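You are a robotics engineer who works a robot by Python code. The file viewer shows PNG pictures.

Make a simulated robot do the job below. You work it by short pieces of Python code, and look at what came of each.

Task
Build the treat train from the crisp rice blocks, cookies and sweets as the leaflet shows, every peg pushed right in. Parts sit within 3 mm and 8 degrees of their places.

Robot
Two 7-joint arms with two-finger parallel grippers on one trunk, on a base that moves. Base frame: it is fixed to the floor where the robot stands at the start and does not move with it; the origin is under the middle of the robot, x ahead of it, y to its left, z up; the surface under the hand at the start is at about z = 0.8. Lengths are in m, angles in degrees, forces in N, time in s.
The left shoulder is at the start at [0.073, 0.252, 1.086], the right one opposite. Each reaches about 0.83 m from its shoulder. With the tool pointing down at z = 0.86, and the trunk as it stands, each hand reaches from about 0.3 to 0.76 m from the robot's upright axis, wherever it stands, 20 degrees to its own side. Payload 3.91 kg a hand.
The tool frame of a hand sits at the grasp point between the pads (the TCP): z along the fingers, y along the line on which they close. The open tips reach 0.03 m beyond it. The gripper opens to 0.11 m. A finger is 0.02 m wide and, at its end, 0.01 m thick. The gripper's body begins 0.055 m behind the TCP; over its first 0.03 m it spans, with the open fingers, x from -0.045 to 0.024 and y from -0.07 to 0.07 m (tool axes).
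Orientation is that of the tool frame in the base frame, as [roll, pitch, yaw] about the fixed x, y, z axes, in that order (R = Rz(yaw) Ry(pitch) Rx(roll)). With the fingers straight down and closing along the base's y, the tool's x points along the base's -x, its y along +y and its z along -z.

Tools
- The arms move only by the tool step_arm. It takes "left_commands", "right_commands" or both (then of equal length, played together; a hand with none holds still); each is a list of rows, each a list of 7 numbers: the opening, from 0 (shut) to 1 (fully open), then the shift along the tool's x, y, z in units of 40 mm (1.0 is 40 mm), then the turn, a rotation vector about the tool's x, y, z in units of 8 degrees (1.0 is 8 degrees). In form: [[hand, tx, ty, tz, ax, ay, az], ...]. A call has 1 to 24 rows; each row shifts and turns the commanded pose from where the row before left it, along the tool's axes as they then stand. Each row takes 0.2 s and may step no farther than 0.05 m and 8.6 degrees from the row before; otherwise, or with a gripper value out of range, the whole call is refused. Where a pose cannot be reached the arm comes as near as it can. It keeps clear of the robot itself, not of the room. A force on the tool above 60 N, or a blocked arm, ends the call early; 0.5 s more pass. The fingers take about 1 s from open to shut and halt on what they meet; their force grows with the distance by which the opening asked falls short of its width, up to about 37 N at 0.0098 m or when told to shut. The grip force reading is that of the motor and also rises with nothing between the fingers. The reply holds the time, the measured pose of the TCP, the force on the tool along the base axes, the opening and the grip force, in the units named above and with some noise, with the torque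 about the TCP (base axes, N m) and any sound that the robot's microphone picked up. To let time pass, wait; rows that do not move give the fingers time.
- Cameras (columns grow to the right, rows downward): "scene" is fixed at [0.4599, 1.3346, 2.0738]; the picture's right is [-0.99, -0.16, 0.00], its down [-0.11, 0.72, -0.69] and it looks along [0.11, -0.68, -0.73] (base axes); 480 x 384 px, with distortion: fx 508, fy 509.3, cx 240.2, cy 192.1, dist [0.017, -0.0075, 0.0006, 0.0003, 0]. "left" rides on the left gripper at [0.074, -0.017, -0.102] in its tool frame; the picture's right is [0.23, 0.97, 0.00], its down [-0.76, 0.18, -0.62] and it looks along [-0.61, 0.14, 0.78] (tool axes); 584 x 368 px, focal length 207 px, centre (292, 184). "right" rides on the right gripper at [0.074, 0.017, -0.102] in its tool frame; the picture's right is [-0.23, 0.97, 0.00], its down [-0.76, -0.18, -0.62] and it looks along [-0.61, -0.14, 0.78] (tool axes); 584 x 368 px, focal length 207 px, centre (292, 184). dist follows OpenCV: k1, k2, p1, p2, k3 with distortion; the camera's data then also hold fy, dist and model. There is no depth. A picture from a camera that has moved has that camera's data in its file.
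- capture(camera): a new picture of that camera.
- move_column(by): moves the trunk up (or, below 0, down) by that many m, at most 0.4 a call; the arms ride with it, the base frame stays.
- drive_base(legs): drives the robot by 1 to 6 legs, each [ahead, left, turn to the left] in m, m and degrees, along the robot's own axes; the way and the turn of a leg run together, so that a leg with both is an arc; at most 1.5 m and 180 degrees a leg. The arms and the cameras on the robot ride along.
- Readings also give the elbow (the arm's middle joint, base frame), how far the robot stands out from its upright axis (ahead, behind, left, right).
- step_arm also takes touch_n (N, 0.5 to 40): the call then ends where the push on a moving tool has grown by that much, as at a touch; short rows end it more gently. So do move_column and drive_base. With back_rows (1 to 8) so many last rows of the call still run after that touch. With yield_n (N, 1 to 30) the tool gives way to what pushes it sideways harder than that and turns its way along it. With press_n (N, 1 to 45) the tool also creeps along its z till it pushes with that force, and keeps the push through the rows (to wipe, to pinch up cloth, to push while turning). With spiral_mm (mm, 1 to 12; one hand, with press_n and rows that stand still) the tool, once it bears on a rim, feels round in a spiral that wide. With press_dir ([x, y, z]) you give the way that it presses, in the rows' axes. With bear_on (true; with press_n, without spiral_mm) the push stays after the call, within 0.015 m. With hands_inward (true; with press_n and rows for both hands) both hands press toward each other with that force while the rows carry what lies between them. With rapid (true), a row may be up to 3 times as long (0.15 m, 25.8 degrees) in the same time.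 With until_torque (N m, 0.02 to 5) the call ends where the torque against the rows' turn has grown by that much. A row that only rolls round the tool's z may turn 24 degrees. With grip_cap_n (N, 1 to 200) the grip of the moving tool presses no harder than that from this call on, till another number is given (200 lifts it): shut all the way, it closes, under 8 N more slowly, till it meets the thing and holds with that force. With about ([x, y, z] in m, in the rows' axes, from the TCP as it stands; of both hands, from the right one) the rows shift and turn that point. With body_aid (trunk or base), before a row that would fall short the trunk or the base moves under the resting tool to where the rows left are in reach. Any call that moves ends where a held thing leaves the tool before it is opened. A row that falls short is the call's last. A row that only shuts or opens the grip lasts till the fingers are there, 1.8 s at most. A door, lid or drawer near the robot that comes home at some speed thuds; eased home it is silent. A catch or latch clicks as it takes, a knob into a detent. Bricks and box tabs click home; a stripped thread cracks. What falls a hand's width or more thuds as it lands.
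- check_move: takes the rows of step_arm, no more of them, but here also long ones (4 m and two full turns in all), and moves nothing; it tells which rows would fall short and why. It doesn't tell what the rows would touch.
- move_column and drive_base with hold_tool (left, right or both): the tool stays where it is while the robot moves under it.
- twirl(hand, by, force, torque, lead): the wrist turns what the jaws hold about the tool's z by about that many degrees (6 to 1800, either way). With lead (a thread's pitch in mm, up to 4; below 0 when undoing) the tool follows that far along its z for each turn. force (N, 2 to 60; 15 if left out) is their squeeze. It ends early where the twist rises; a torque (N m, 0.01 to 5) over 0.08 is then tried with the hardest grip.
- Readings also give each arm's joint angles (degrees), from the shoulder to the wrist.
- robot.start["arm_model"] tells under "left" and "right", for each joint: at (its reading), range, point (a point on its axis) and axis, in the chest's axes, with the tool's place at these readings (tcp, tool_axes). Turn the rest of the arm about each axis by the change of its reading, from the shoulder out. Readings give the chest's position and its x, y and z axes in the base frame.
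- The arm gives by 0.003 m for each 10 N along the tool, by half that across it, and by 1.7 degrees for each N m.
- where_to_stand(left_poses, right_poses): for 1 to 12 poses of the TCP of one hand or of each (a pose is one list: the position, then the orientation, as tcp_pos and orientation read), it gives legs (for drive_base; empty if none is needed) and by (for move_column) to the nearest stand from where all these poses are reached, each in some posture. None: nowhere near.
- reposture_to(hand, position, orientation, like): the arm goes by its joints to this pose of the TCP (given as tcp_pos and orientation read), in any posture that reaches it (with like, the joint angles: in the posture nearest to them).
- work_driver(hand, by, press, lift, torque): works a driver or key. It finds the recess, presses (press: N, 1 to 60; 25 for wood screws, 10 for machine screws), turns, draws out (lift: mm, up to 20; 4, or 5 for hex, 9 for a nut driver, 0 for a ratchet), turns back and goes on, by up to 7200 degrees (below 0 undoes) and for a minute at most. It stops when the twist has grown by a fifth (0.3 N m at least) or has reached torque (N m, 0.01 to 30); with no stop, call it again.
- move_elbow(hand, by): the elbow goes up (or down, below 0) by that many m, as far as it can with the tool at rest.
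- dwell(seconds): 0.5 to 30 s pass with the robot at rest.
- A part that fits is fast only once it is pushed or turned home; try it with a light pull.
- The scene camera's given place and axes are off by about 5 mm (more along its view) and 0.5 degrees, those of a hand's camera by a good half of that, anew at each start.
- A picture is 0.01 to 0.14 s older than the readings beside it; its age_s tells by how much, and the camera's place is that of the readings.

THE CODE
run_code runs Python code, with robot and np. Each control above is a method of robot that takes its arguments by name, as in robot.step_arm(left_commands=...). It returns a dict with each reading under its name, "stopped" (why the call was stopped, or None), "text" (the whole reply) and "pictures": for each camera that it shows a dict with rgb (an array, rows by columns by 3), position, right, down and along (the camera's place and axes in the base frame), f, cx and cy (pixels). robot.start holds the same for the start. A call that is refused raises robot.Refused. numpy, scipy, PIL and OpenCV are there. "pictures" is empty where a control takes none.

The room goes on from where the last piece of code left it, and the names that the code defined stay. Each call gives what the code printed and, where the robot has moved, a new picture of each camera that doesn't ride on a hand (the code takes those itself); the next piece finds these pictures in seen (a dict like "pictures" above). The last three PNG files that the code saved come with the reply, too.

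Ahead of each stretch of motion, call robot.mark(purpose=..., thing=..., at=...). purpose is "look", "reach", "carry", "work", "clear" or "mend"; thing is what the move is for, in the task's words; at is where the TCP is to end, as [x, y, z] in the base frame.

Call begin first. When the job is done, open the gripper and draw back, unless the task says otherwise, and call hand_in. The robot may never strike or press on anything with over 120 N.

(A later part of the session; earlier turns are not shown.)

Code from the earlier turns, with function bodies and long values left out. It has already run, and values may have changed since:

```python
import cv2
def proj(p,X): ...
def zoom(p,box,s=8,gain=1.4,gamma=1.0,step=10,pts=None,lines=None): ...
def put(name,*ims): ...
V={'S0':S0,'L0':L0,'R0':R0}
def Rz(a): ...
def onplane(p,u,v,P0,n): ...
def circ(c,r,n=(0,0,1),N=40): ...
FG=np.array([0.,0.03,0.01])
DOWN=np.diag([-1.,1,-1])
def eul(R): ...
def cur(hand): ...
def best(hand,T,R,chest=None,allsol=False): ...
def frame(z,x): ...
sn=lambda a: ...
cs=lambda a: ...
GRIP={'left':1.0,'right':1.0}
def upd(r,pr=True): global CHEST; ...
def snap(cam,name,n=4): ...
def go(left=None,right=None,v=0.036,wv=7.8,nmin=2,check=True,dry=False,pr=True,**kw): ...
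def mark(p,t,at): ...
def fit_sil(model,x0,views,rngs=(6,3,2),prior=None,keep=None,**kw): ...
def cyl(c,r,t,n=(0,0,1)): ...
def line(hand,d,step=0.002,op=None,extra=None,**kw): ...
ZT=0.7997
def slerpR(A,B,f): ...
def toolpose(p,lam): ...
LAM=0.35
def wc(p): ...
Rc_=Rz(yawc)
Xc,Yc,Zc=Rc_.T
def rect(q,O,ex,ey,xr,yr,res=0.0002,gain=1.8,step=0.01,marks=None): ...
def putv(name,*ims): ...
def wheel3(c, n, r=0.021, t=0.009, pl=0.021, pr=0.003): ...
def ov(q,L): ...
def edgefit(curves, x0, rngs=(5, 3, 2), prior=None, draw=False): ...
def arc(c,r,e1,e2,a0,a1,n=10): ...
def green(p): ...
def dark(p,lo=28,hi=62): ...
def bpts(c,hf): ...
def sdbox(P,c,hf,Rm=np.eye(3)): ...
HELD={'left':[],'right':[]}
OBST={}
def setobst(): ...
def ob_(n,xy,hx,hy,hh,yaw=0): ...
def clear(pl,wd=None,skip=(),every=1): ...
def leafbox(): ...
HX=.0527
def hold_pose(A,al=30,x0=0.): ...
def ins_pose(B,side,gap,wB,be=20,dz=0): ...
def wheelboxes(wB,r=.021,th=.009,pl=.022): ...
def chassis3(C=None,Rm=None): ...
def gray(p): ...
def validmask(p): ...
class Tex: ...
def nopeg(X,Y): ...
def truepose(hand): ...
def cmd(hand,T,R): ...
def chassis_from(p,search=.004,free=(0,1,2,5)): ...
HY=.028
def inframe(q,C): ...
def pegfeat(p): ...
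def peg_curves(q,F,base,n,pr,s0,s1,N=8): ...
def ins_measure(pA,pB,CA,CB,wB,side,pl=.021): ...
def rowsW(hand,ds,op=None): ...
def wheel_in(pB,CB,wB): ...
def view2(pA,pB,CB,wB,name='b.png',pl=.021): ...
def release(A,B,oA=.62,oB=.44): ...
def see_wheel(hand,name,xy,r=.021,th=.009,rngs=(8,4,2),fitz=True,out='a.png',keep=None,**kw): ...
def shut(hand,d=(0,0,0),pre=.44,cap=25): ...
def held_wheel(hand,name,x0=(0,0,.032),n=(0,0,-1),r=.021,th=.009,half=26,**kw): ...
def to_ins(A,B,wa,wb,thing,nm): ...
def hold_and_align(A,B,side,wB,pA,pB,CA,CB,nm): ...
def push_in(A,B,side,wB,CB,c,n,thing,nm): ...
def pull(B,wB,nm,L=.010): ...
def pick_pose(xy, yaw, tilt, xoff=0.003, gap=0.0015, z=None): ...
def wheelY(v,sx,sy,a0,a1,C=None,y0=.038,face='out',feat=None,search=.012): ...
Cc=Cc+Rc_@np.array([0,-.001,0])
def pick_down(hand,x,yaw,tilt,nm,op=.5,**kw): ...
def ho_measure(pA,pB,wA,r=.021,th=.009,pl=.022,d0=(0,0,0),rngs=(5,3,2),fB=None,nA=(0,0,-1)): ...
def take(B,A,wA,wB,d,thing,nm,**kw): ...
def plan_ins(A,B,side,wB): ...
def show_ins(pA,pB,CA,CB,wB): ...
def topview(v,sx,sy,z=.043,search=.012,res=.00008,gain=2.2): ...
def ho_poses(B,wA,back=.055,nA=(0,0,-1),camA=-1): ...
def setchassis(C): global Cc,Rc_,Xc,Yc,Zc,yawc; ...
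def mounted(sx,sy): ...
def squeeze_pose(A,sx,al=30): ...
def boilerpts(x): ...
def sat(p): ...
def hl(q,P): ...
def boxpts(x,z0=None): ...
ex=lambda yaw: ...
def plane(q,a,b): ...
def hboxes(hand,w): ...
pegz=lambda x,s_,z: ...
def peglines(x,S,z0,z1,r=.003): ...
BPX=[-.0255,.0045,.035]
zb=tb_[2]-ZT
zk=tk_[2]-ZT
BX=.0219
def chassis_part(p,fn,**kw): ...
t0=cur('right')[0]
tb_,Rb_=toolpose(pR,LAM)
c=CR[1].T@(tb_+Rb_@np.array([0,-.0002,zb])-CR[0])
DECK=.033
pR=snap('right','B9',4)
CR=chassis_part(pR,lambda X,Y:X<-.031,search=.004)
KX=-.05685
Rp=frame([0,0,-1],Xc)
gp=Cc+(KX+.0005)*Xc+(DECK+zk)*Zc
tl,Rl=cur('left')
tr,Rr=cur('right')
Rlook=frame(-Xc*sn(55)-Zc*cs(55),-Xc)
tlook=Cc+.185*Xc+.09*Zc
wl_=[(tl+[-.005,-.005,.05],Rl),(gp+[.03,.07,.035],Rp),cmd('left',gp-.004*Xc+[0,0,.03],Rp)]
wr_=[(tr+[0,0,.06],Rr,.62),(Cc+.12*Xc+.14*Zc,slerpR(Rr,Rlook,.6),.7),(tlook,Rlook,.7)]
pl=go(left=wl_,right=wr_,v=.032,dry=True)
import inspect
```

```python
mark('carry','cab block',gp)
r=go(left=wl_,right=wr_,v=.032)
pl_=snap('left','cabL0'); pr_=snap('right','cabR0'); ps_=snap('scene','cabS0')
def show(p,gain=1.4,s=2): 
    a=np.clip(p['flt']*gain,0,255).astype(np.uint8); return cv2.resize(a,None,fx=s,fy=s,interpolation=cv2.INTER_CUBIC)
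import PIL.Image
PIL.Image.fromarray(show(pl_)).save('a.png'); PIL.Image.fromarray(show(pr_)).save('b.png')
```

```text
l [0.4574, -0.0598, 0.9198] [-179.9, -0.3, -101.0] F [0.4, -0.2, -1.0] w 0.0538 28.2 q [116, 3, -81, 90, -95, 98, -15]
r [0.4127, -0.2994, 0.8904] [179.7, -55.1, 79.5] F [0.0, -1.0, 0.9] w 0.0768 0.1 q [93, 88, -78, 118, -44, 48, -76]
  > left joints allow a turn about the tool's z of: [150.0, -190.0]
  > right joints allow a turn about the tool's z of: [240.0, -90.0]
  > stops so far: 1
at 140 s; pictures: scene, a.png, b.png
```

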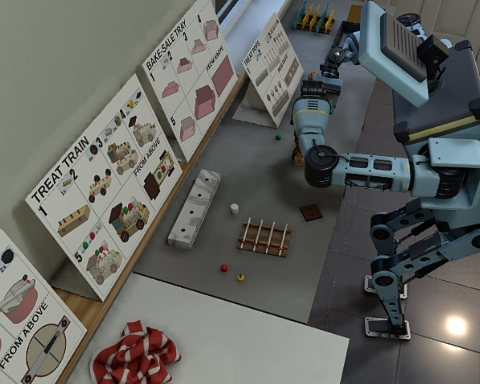

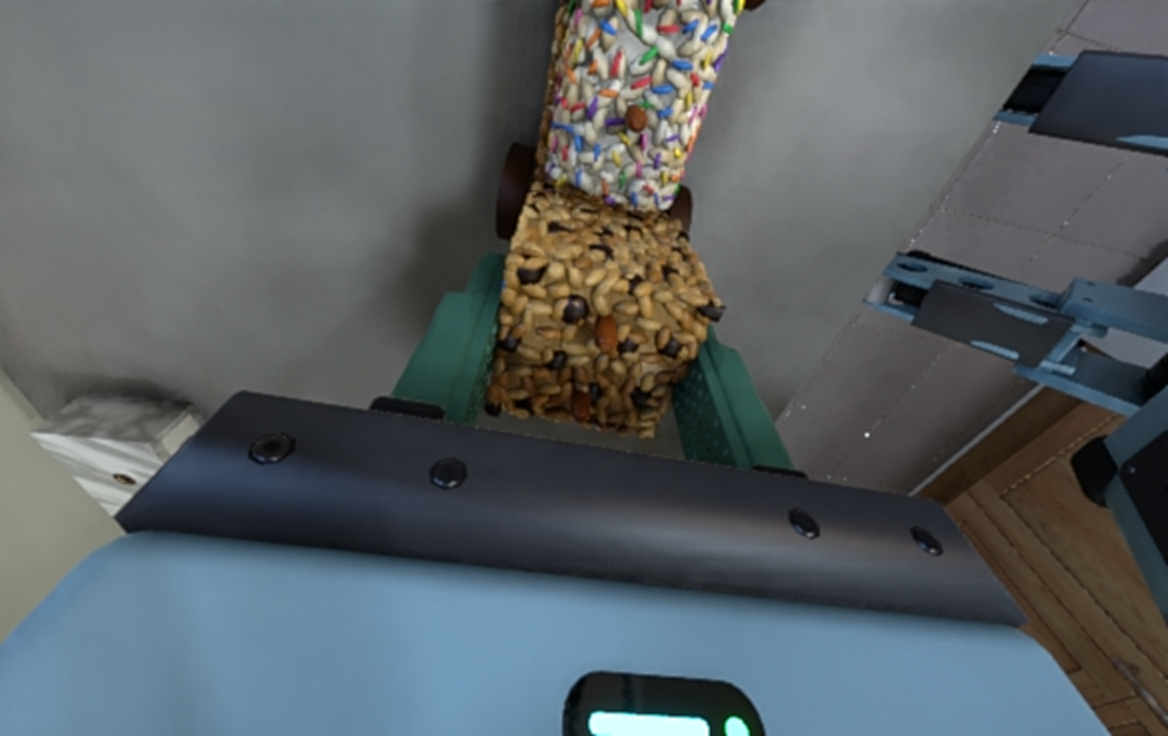

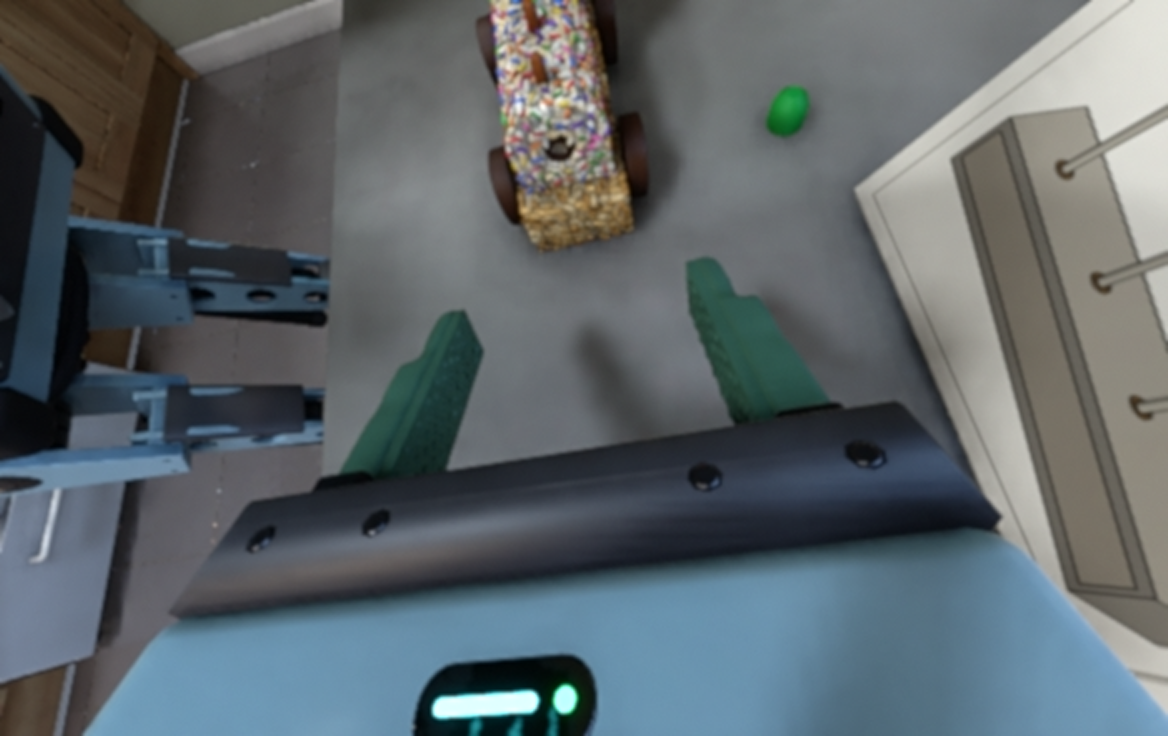

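```python
put('a.png',zoom(pr_,(215,0,345,140),7,1.5))
put('b.png',zoom(pl_,(220,0,400,230),5,1.5))
```

```text
at 140 s; pictures: a.png, b.png
```

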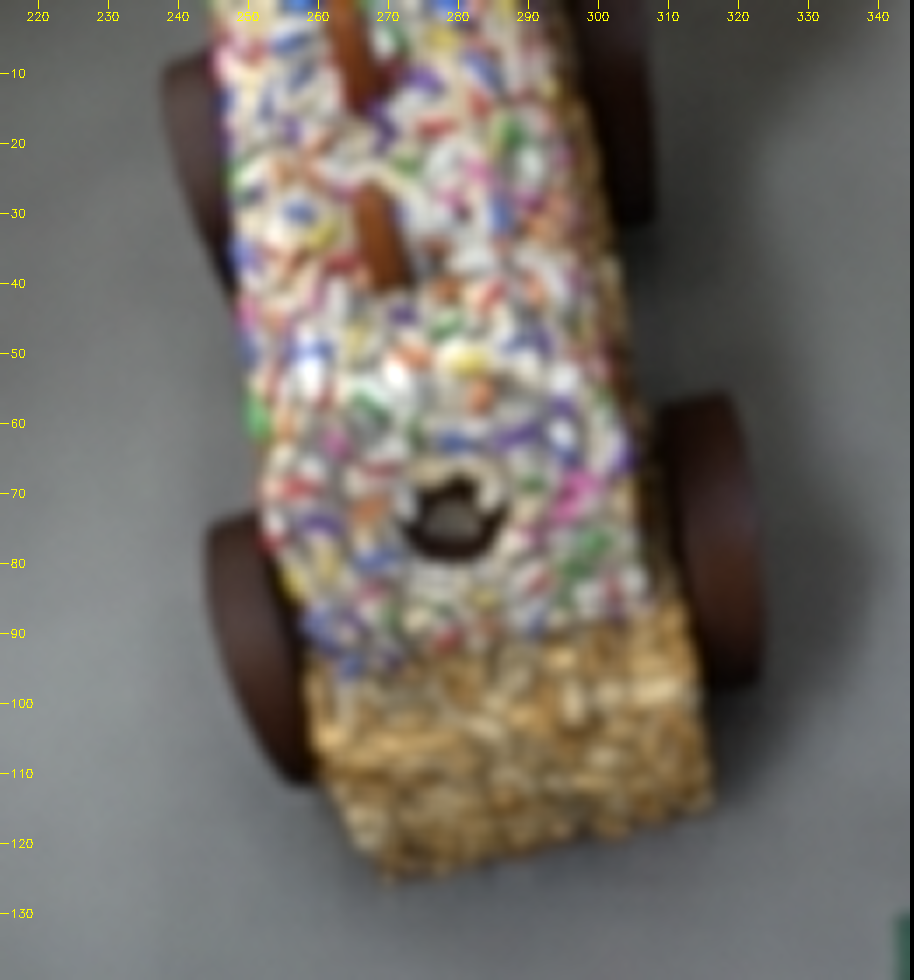

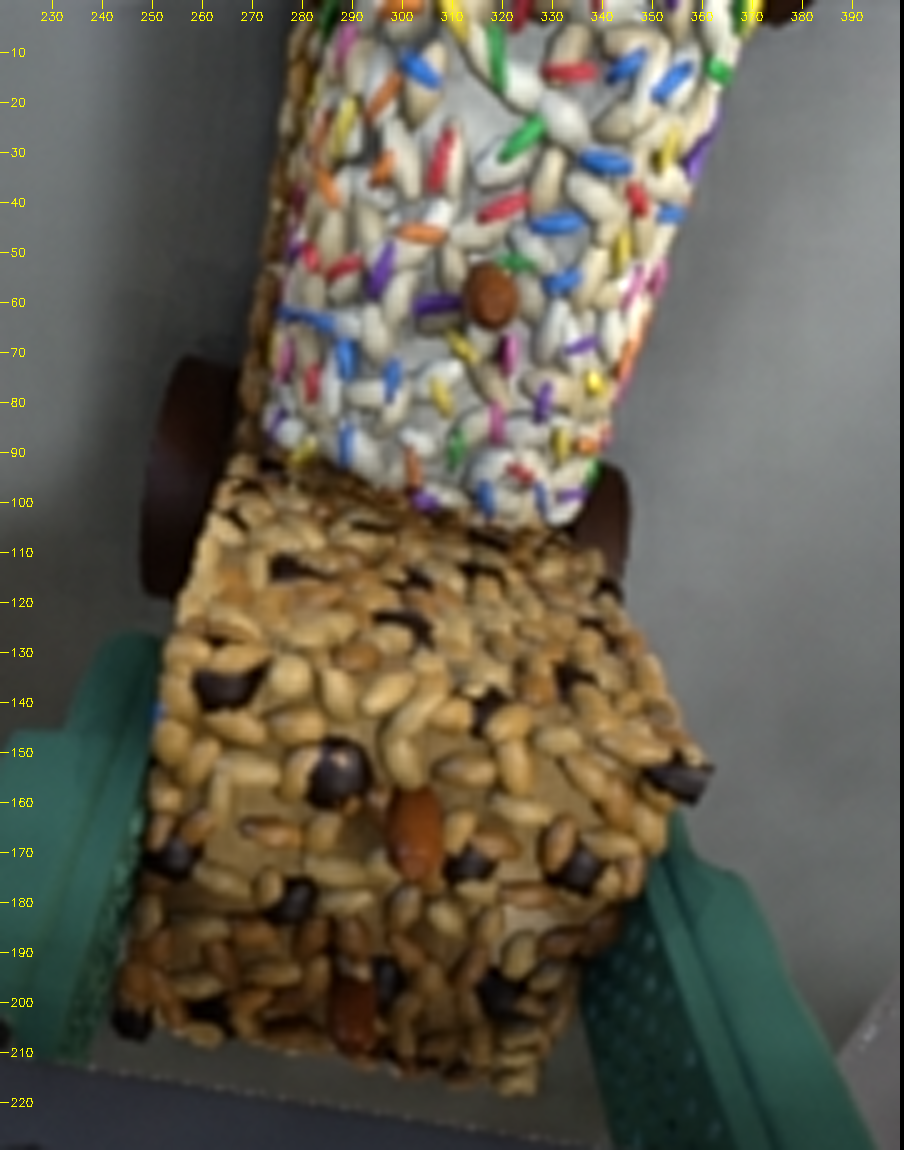

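```python
def W(P,C=None):
    C=(Cc,Rc_) if C is None else C
    return C[0]+np.array(P,float)@C[1].T
def trainL(hz=.022):
    L=[]
    L+=[np.array([[-.085,-HY,.031],[.085,-HY,.031],[.085,HY,.031],[-.085,HY,.031],[-.085,-HY,.031]])]
    L+=[np.array([[.085,-HY,.031],[.085,-HY,.011],[.085,HY,.011],[.085,HY,.031]])]
    for sx in(-1,1):
        for sy in(-1,1):
            for y in(.0288,.0388): L.append(circ([sx*HX,sy*y,.021],.021,(0,1,0)))
    for x in BPX:
        L+=[np.array([[BX+x,0,DECK+.043],[BX+x,0,DECK+.055]]),circ([BX+x,0,DECK+.053],.003),circ([BX+x,0,DECK+.043],.003)]
    for sx in(-1,1):
        L.append(np.array([[BX+sx*.05,a,DECK+b] for a,b in[(-.023,0),(-.023,.032),(-.011,.044),(.011,.044),(.023,.032),(.023,0),(-.023,0)]]))
    L.append(circ([BX+.05,0,DECK+hz],.006,(1,0,0)))
    return L
qR=inframe(wc(pr_),(Cc,Rc_)); qL=inframe(wc(pl_),(Cc,Rc_))
print(qR['position'],qL['position'])
put('a.png',zoom(pr_,(215,0,345,140),7,1.5,lines=ov(qR,trainL())))
t,Rm=toolpose(pl_,LAM)
tl=Rc_.T@(t-Cc); print('left tcp in chassis frame',tl, eul(Rc_.T@Rm))
cabb=tl+(Rc_.T@Rm)@np.array([-.0005,0,zk]); print('cab bottom centre',cabb,'KX',KX)
def cabL(c,Rr=np.eye(3)):
    import itertools
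    cs=list(itertools.product([-1,1],[-1,1],[0,1])); L=[]
    P=lambda a:c+Rr@np.array([a[0]*.026,a[1]*.027,a[2]*.062])
    for a in cs:
        for b in cs:
            if a<b and sum(i!=j for i,j in zip(a,b))==1: L.append(np.array([P(a),P(b)]))
    for x in(-.013,.013): L+=[c+circ([x,0,.061],.003)@Rr.T,c+circ([x,0,.068],.0025)@Rr.T]
    return L
Rr=Rc_.T@Rm@np.diag([1,-1,-1.])
put('b.png',zoom(pl_,(220,0,400,230),5,1.5,lines=ov(qL,trainL()+cabL(cabb,Rr))))
```

```text
[0.225  0.0204 0.2068] [0.0093 0.0172 0.2176]
left tcp in chassis frame [-0.0593 -0.001   0.1199] [-179.91     -0.2541   -0.1116]
cab bottom centre [-0.0595 -0.0009  0.0632] KX -0.05685
at 140 s; pictures: a.png, b.png
```

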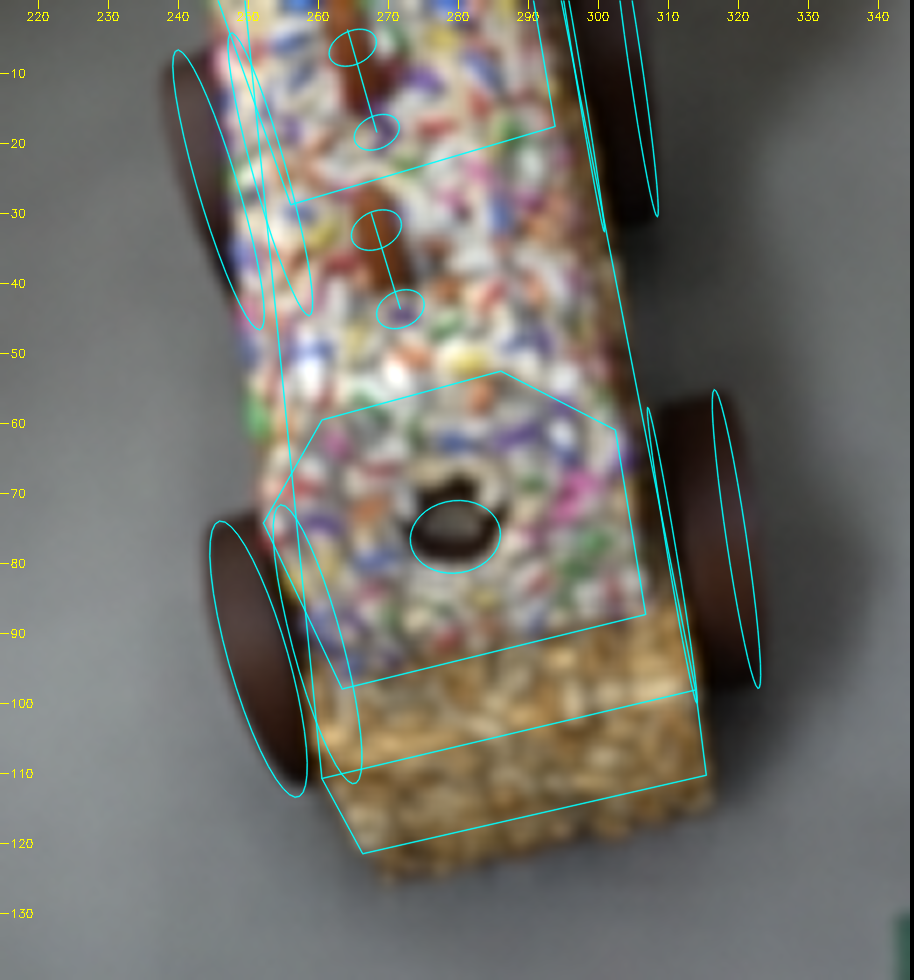

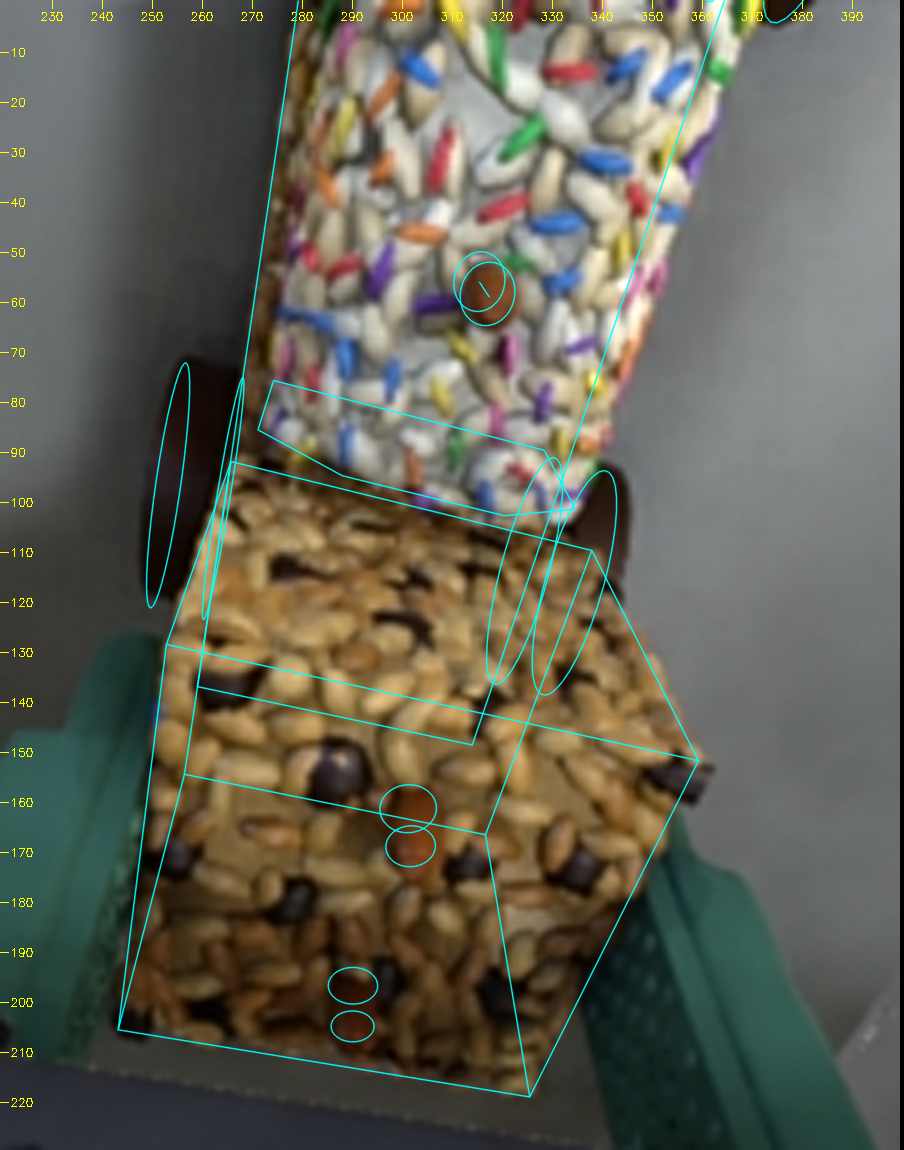

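```python
def cabpos(name):
    p=snap('left',name,2); t,Rm=toolpose(p,LAM); tl=Rc_.T@(t-Cc); c=tl+(Rc_.T@Rm)@np.array([-.0005,0,zk]); print('cab bottom',np.round(c*1000,1),np.round(eul(Rc_.T@Rm),2)); return p,c,Rc_.T@Rm@np.diag([1,-1,-1.])
mark('carry','cab block',gp)
r=line('left',Rc_@np.array([.0022,.0011,-.011]),step=.004,touch_n=7)
p,c,Rr=cabpos('cabL1')
put('b.png',zoom(p,(220,0,400,230),5,1.5,lines=ov(inframe(wc(p),(Cc,Rc_)),trainL()+cabL(c,Rr))))
```

```text
l [0.4588, -0.0602, 0.9095] [-180.0, -0.3, -101.0] F [0.1, 0.7, -0.3] w 0.0538 28.5 q [115, 4, -82, 90, -96, 98, -15]
r [0.4128, -0.2991, 0.8906] [179.6, -55.0, 79.5] F [-0.6, 0.7, -0.4] w 0.0768 0.0 q [93, 87, -78, 118, -44, 48, -76]
  > left joints allow a turn about the tool's z of: [150.0, -190.0]
  > stops so far: 1
cab bottom [-59.8  -0.1  52. ] [-179.99   -0.28   -0.15]
at 141 s; pictures: scene, b.png
```

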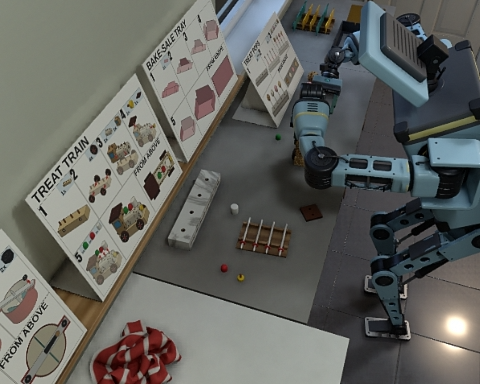

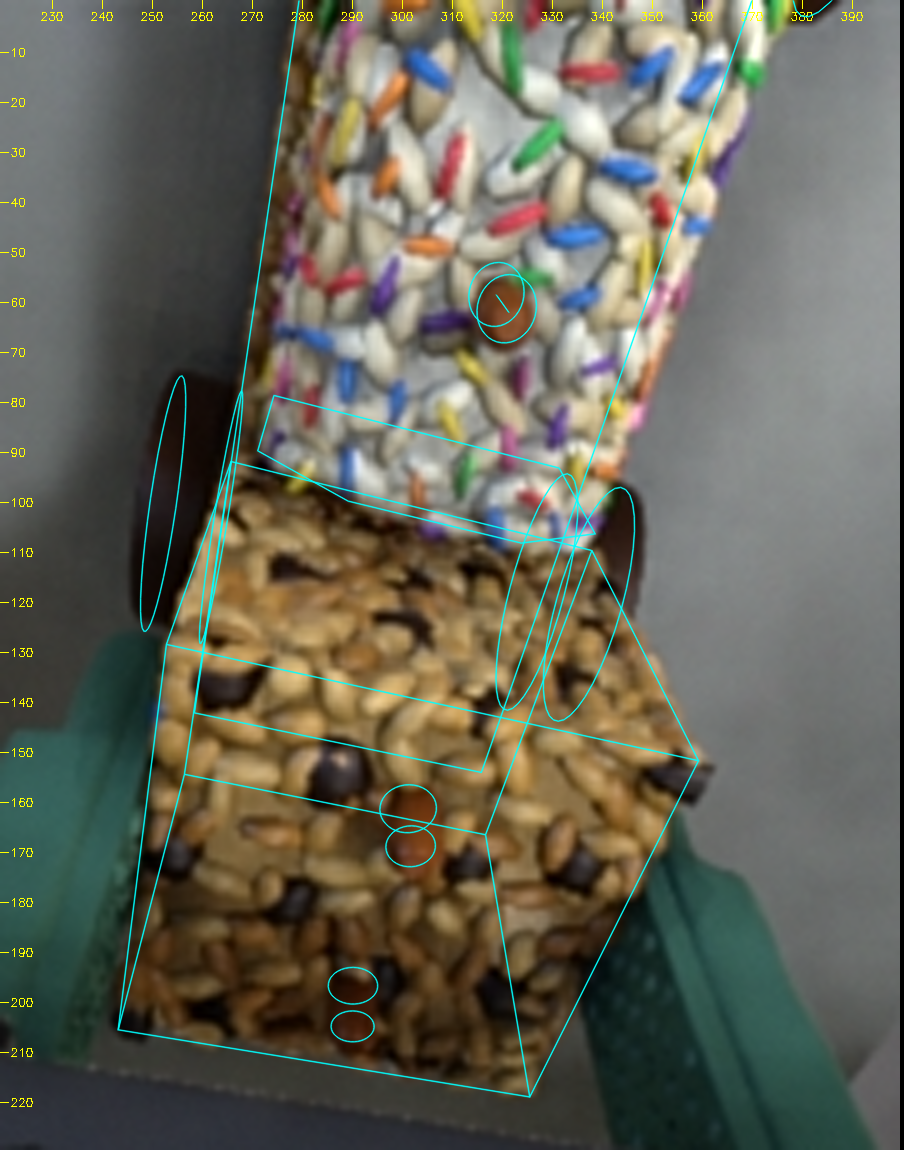

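```python
r=line('left',Rc_@np.array([.0026,0.0001,-.002]),step=.002,touch_n=7)
p,c,Rr=cabpos('cabL2')
put('b.png',zoom(p,(220,0,400,230),5,1.5,lines=ov(inframe(wc(p),(Cc,Rc_)),trainL()+cabL(c,Rr))))
```

```text
l [0.4587, -0.062, 0.9072] [-180.0, -0.3, -101.0] F [0.5, -0.4, -1.2] w 0.0538 27.6 q [114, 3, -82, 90, -96, 97, -15]
r [0.4129, -0.2991, 0.8905] [179.6, -55.0, 79.5] F [-0.1, 0.2, 1.0] w 0.0768 0.1 q [93, 87, -78, 118, -44, 48, -76]
  > left joints allow a turn about the tool's z of: [150.0, -190.0]
  > stops so far: 1
cab bottom [-57.4   0.5  49.8] [-179.98   -0.29   -0.16]
at 142 s; pictures: scene, b.png
```

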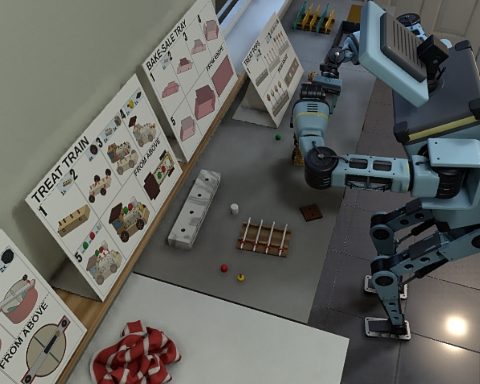

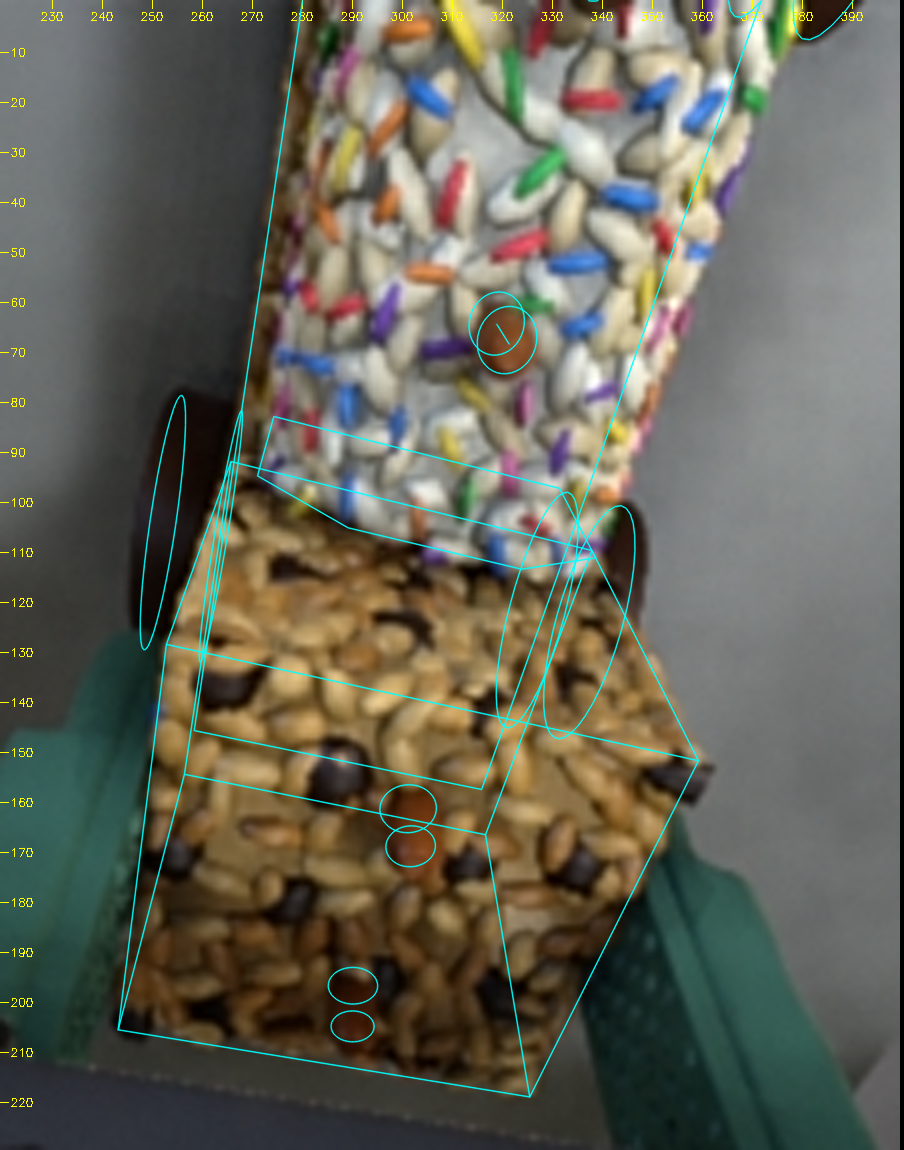

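```python
mark('work','cab block',gp)
r=line('left',[0,0,-.021],step=.003,touch_n=7)
print(r['stopped'], r['text'][-400:])
p,c,Rr=cabpos('cabL3')
put('b.png',zoom(p,(220,0,400,230),5,1.5,lines=ov(inframe(wc(p),(Cc,Rc_)),trainL()+cabL(c,Rr))))
```

```text
STOPPED stopped in row 7 (left hand): the force on the tool changed by as much as was asked; the commanded pose now lies on the row's line, as far along as the tool got
l [0.4589, -0.0632, 0.8919] [-179.9, -0.3, -101.0] F [-0.2, 0.1, 0.2] w 0.0538 28.1 q [113, 3, -83, 89, -98, 96, -16]
r [0.4127, -0.299, 0.8905] [179.6, -55.0, 79.5] F [-0.8, 0.6, -0.1] w 0.0768 0.0 q [93, 87, -78, 118, -44, 48, -76]
  > left joints allow a turn about the tool's z of: [150.0, -190.0]
  > stops so far: 1
  > stopped in row 7 (left hand): the force on the tool changed by as much as was asked; the commanded pose now lies on the row's line, as far along as the tool got
stopped in row 7 (left hand): the force on the tool changed by as much as was asked; the commanded pose now lies on the row's line, as far along as the tool got , up): [-0.354, 0.16]
robot x, y, heading: [-0.0009, 0.001, -0.2]
stands out: [0.518, 0.305, 0.314, 0.649]
chest position: [0.0553, -0.0007, 1.1014]
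chest axes: [[0.8619, 0.0, -0.507], [0.0, 1.0, 0.0], [0.507, 0.0, 0.8619]]
stops so far: 1
stopped in row 7 (left hand): the force on the tool changed by as much as was asked; the commanded pose now lies on the row's line, as far along as the tool got
cab bottom [-56.2   1.   34.3] [-179.89   -0.27   -0.15]
at 144 s; pictures: scene, b.png
```

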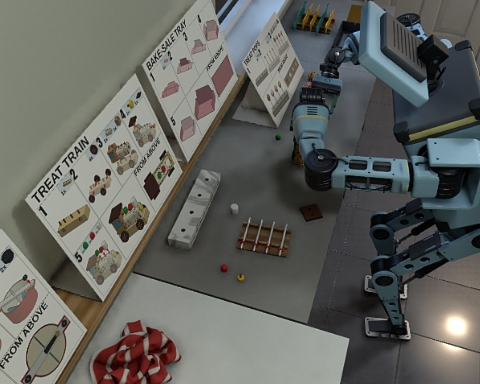

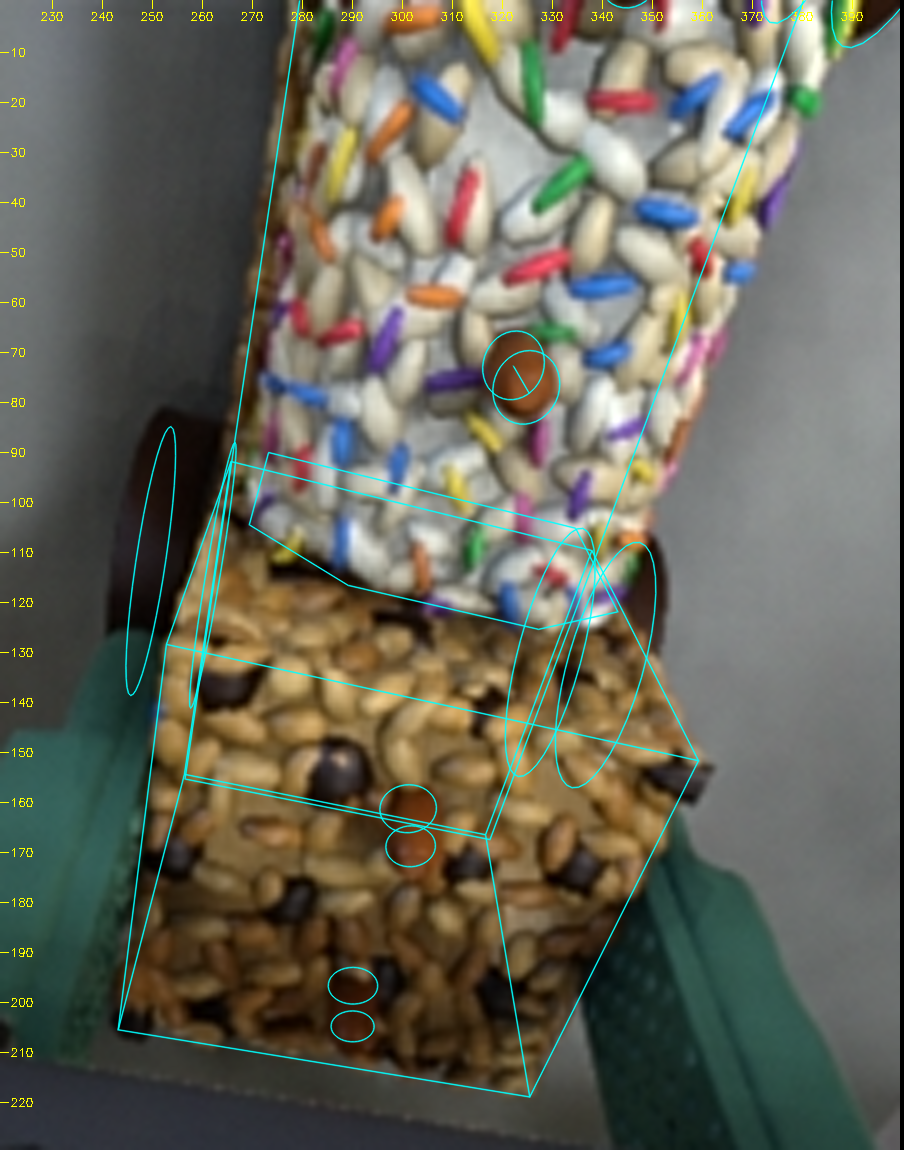

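```python
r=upd(robot.step_arm(left_commands=[[0,0,0,0,0,0,0]]*5,press_n=15))
p,c,Rr=cabpos('cabL4')
put('b.png',zoom(p,(220,0,400,230),5,1.5,lines=ov(inframe(wc(p),(Cc,Rc_)),trainL()+cabL(c,Rr))))
```

```text
l [0.4589, -0.0635, 0.8918] [-179.9, 0.0, -101.1] F [-0.5, 0.1, 12.6] w 0.0538 28.1 q [113, 3, -83, 89, -98, 96, -16]
r [0.4122, -0.299, 0.8906] [179.6, -55.0, 79.6] F [0.5, 0.0, 0.1] w 0.0768 0.1 q [93, 87, -78, 118, -44, 48, -76]
  > left joints allow a turn about the tool's z of: [150.0, -190.0]
  > stops so far: 1
cab bottom [-56.6   1.   34.6] [-179.88    0.02   -0.18]
at 145 s; pictures: scene, b.png
```

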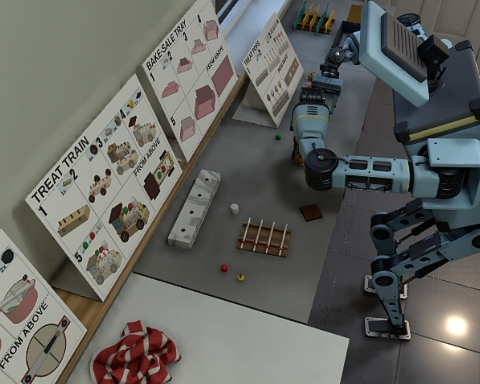

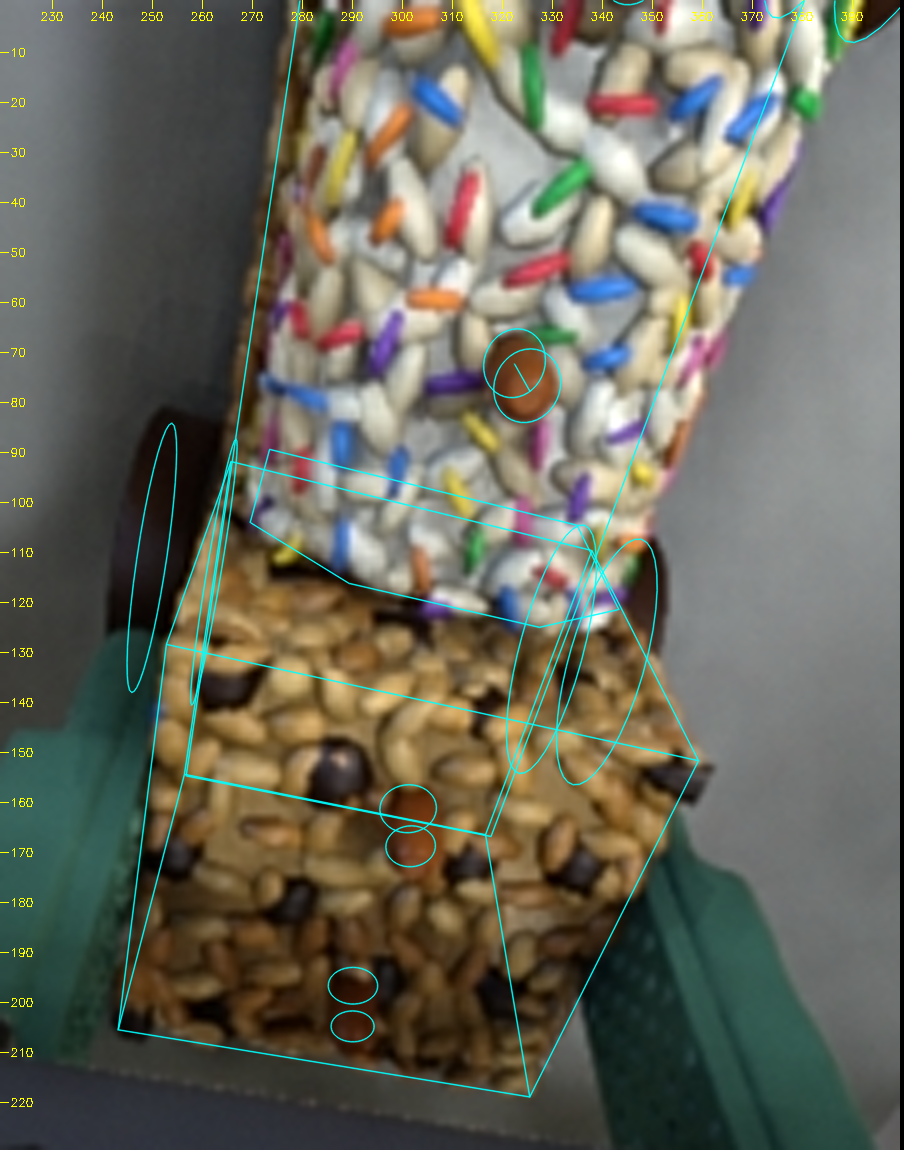

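```python
LP=np.array([.6005,.481,ZT+.008])
c=[]
for k,p in V.items():
    q=wc(p); d=LP-q['position']
    if d@q['along']<0.03: continue
    uv=proj(q,LP)[0]; H,Wd=p['rgb'].shape[:2]
    if 5<uv[0]<Wd-5 and 5<uv[1]<H-5 and p['cam']!='scene':
        px=p['flt'][int(uv[1]),int(uv[0])]
        c.append((round(np.linalg.norm(d),3),k,np.round(uv),np.round(px)))
c.sort(key=lambda a:a[0])
for a in c[:14]: print(a)
print({k:(np.round(v[0],3).tolist(),np.round(v[1],3).tolist()) for k,v in OBST.items()})
```

```text
(np.float64(0.176), 'L3', array([183., 190.]), array([58., 40.,  0.], dtype=float32))
(np.float64(0.184), 'L2', array([189., 182.]), array([40., 19.,  0.], dtype=float32))
(np.float64(0.22), 'L5', array([ 91., 191.]), array([54., 32.,  0.], dtype=float32))
(np.float64(0.221), 'L4', array([ 90., 190.]), array([72., 53.,  0.], dtype=float32))
(np.float64(0.224), 'L1', array([209., 151.]), array([27., 18.,  3.], dtype=float32))
(np.float64(0.251), 'L20', array([557., 112.]), array([119., 102.,  20.], dtype=float32))
(np.float64(0.384), 'K2', array([274., 298.]), array([56., 74., 84.], dtype=float32))
(np.float64(0.385), 'K3', array([276., 298.]), array([55., 73., 83.], dtype=float32))
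(np.float64(0.406), 'K1', array([263., 262.]), array([14., 15., 16.], dtype=float32))
(np.float64(0.512), 'L0', array([335., 193.]), array([113.,  94.,  11.], dtype=float32))
(np.float64(0.655), 'cabL3', array([227., 329.]), array([ 86., 114., 138.], dtype=float32))
(np.float64(0.656), 'cabL4', array([228., 327.]), array([ 88., 118., 140.], dtype=float32))
(np.float64(0.657), 'cabL1', array([229., 320.]), array([ 84., 114., 136.], dtype=float32))
(np.float64(0.659), 'cabL2', array([229., 322.]), array([ 86., 114., 136.], dtype=float32))
{'chassis': ([0.447, -0.118, 0.817], [0.086, 0.027, 0.016]), 'cpegs': ([0.45, -0.105, 0.841], [0.06, 0.003, 0.01]), 'green': ([0.562, -0.176, 0.812], [0.011, 0.011, 0.011]), 'red': ([0.655, 0.455, 0.812], [0.011, 0.011, 0.011]), 'marsh': ([0.662, 0.222, 0.816], [0.013, 0.013, 0.015]), 'lamp': ([0.6, 0.481, 0.814], [0.011, 0.011, 0.013]), 'roof': ([0.412, 0.188, 0.805], [0.031, 0.031, 0.004]), 'tray': ([0.548, 0.325, 0.817], [0.082, 0.068, 0.016]), 'marble': ([0.795, 0.255, 0.824], [0.035, 0.16, 0.022]), 'leaf': ([0.605, -0.451, 0.935], [0.211, 0.151, 0.002]), 'm11': ([0.471, -0.176, 0.823], [0.021, 0.006, 0.021]), 'm-11': ([0.491, -0.073, 0.823], [0.021, 0.006, 0.021]), 'pink': ([0.471, -0.505, 0.824], [0.022, 0.022, 0.022]), 'spr': ([0.383, -0.505, 0.824], [0.022, 0.022, 0.022]), 'plain': ([0.368, -0.573, 0.824], [0.022, 0.022, 0.022]), 'choc': ([0.456, -0.584, 0.824], [0.022, 0.022, 0.022]), 'm1-1': ([0.404, -0.163, 0.823], [0.021, 0.006, 0.021]), 'm-1-1': ([0.424, -0.06, 0.823], [0.021, 0.006, 0.021]), 'shelf': ([0.822, 0.296, 1.255], [0.426, 0.08, 0.152]), 'boiler': ([0.443, -0.14, 0.856], [0.05, 0.023, 0.022]), 'bpegs': ([0.442, -0.144, 0.884], [0.034, 0.003, 0.007])}
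at 145 s; pictures: none, as the robot has not moved
```

```python
ims=[]
for k in['L3','L2','L4','L1','L20']:
    q=wc(V[k]); c=proj(q,LP)[0].astype(int); print(k,np.round(q['position'],3),np.round((LP-q['position']),3))
    x0=int(np.clip(c[0]-25,0,534)); ims.append(zoom(V[k],(x0,c[1]-30,x0+50,c[1]+22),8,2.0))
putv('a.png',np.hstack(ims[:3]),np.hstack(ims[3:]))
c=proj(wc(ps_),LP)[0].astype(int)
put('b.png',zoom(ps_,(c[0]-25,c[1]-22,c[0]+25,c[1]+18),12,1.6),zoom(ps_,(95,80,175,190),7,1.3))
```

```text
L3 [0.482 0.427 0.928] [ 0.118  0.054 -0.118]
L2 [0.482 0.426 0.939] [ 0.119  0.055 -0.129]
L4 [0.417 0.458 0.93 ] [ 0.184  0.023 -0.121]
L1 [0.481 0.426 0.991] [ 0.12   0.055 -0.181]
L20 [0.629 0.273 0.947] [-0.029  0.208 -0.138]
at 145 s; pictures: a.png, b.png
```

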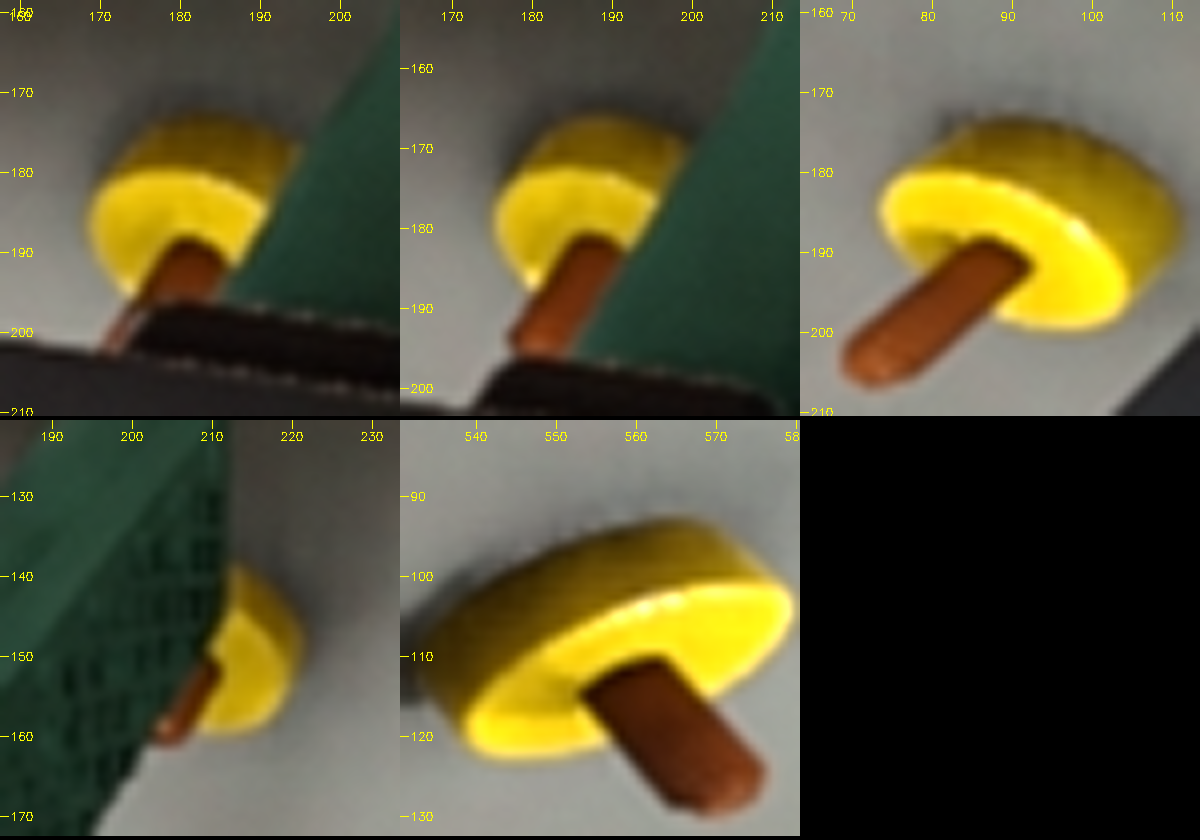

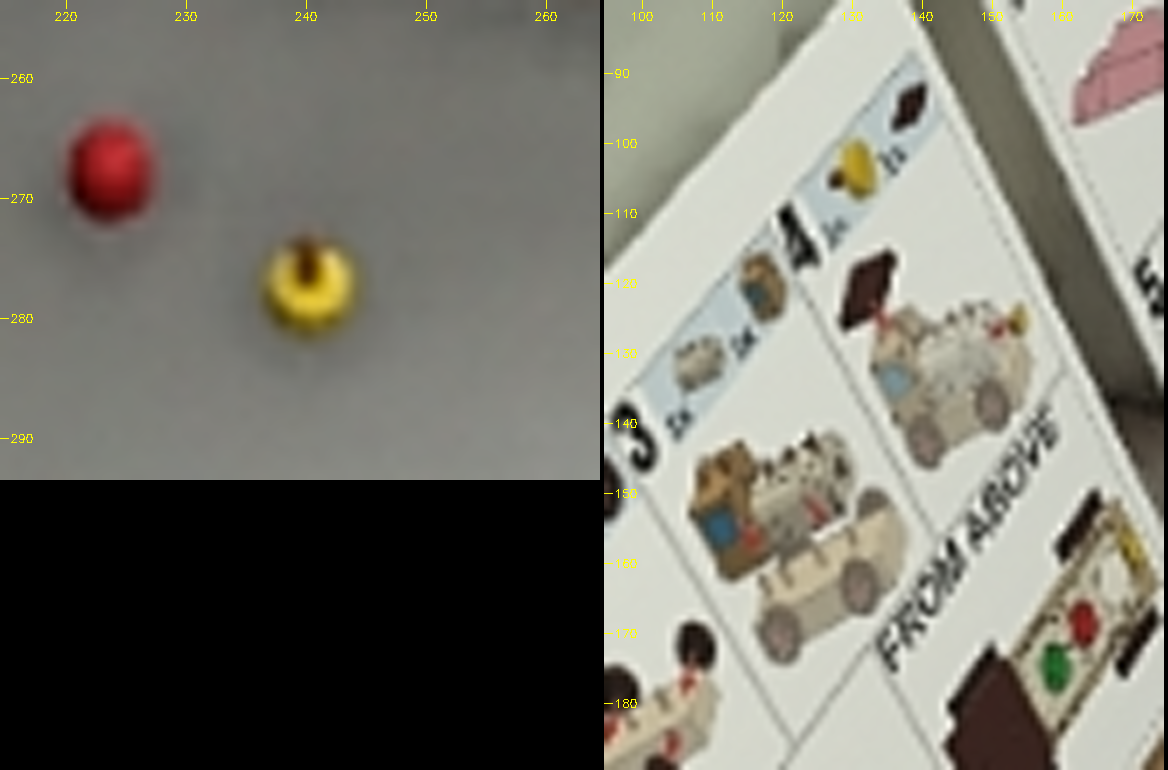

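```python
def yellow(p):
    f=p['flt']; s=(np.minimum(f[...,0],f[...,1]*1.25)-f[...,2])/(f[...,0]+f[...,2]+10); return {'flt':f,'feat':np.clip(s/.6,0,1)[...,None]}
def lampL(c,n,r,th,pl): return wheel3(np.array(c)+np.array(n)*th/2,n,r,th,pl)
ims=[];res={}
for k in['L4','L20','L2']:
    q=wc(V[k]); y=yellow(V[k]); qq=dict(q); qq['flt']=np.repeat((1-y['feat'])*200+20,3,-1)
    kp=(lambda i,e:e[:,0]<192) if k=='L2' else None
    x,E,m=fit_sil(lambda x:cyl([x[0],x[1],ZT],x[2],x[3]),[.6005,.481,.01,.008],[qq],rngs=(6,3,2),sign=1,keep=kp); print(k,x,m)
    c=proj(q,LP)[0].astype(int); x0=int(np.clip(c[0]-25,0,534))
    ims.append(zoom(V[k],(x0,c[1]-30,x0+50,c[1]+22),8,2.0,pts=E[0],lines=ov(q,lampL([x[0],x[1],ZT],(0,0,1),x[2],x[3],.016))))
put('a.png',*ims)
```

```text
L4 [0.6004 0.481  0.0096 0.0083] 0.18918517846068586
L20 [0.6003 0.4812 0.0096 0.0084] 0.1924858620297415
L2 [0.6011 0.4861 0.0154 0.0028] 0.22143254575780227
at 145 s; pictures: a.png
```

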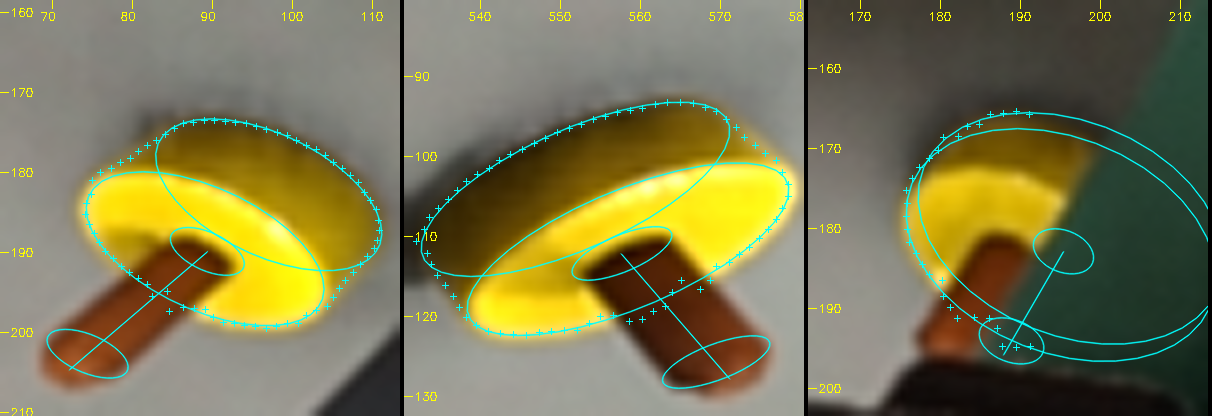

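```python
a=rect(qR,np.array([BX+.049,0,0]),np.array([0,1.,0]),np.array([0,0,1.]),(-.03,.03),(.025,.09),.0001,gain=1.5,step=.005,marks=[(0,.0565,.0065)])
b=rect(qR,np.array([0,0,0]),np.array([0,1.,0]),np.array([1.,0,0]),(-.03,.03),(.025,.09),.0001,gain=1.5,step=.005) if 0 else None
put('a.png',a)
for X_,uv in((BX+BPX[2],(267.6,25.8)),):
    print('front peg tip',onplane(qR,*uv,np.array([X_,0,0]),np.array([1.,0,0])) if True else '')
LR,LT,LPL=.010,.009,.016
LP=np.array([.6004,.4811,ZT])
for yaw in(60,70,79.3,90,100,110):
    R=Rz(yaw)@DOWN; print(yaw,np.round(R[:,0],2),best('left',LP+[0,0,LT+.0025+FG[1]],R))
```

```text
front peg tip [0.0569 0.001  0.091 ]
60 [-0.5  -0.87  0.  ] (32, [115, 53, -91, 62, -90, 83, -111], [0.29, 0.5, 1.07])
70 [-0.34 -0.94  0.  ] (32, [115, 53, -91, 62, -90, 83, -101], [0.29, 0.5, 1.07])
79.3 [-0.19 -0.98  0.  ] (32, [115, 53, -91, 62, -90, 83, -91], [0.29, 0.5, 1.07])
90 [-0. -1.  0.] (32, [115, 53, -91, 62, -90, 83, -81], [0.29, 0.5, 1.07])
100 [ 0.17 -0.98  0.  ] (32, [115, 53, -91, 62, -90, 83, -71], [0.29, 0.5, 1.07])
110 [ 0.34 -0.94  0.  ] (32, [115, 53, -92, 62, -90, 83, -61], [0.29, 0.5, 1.07])
at 145 s; pictures: a.png
```

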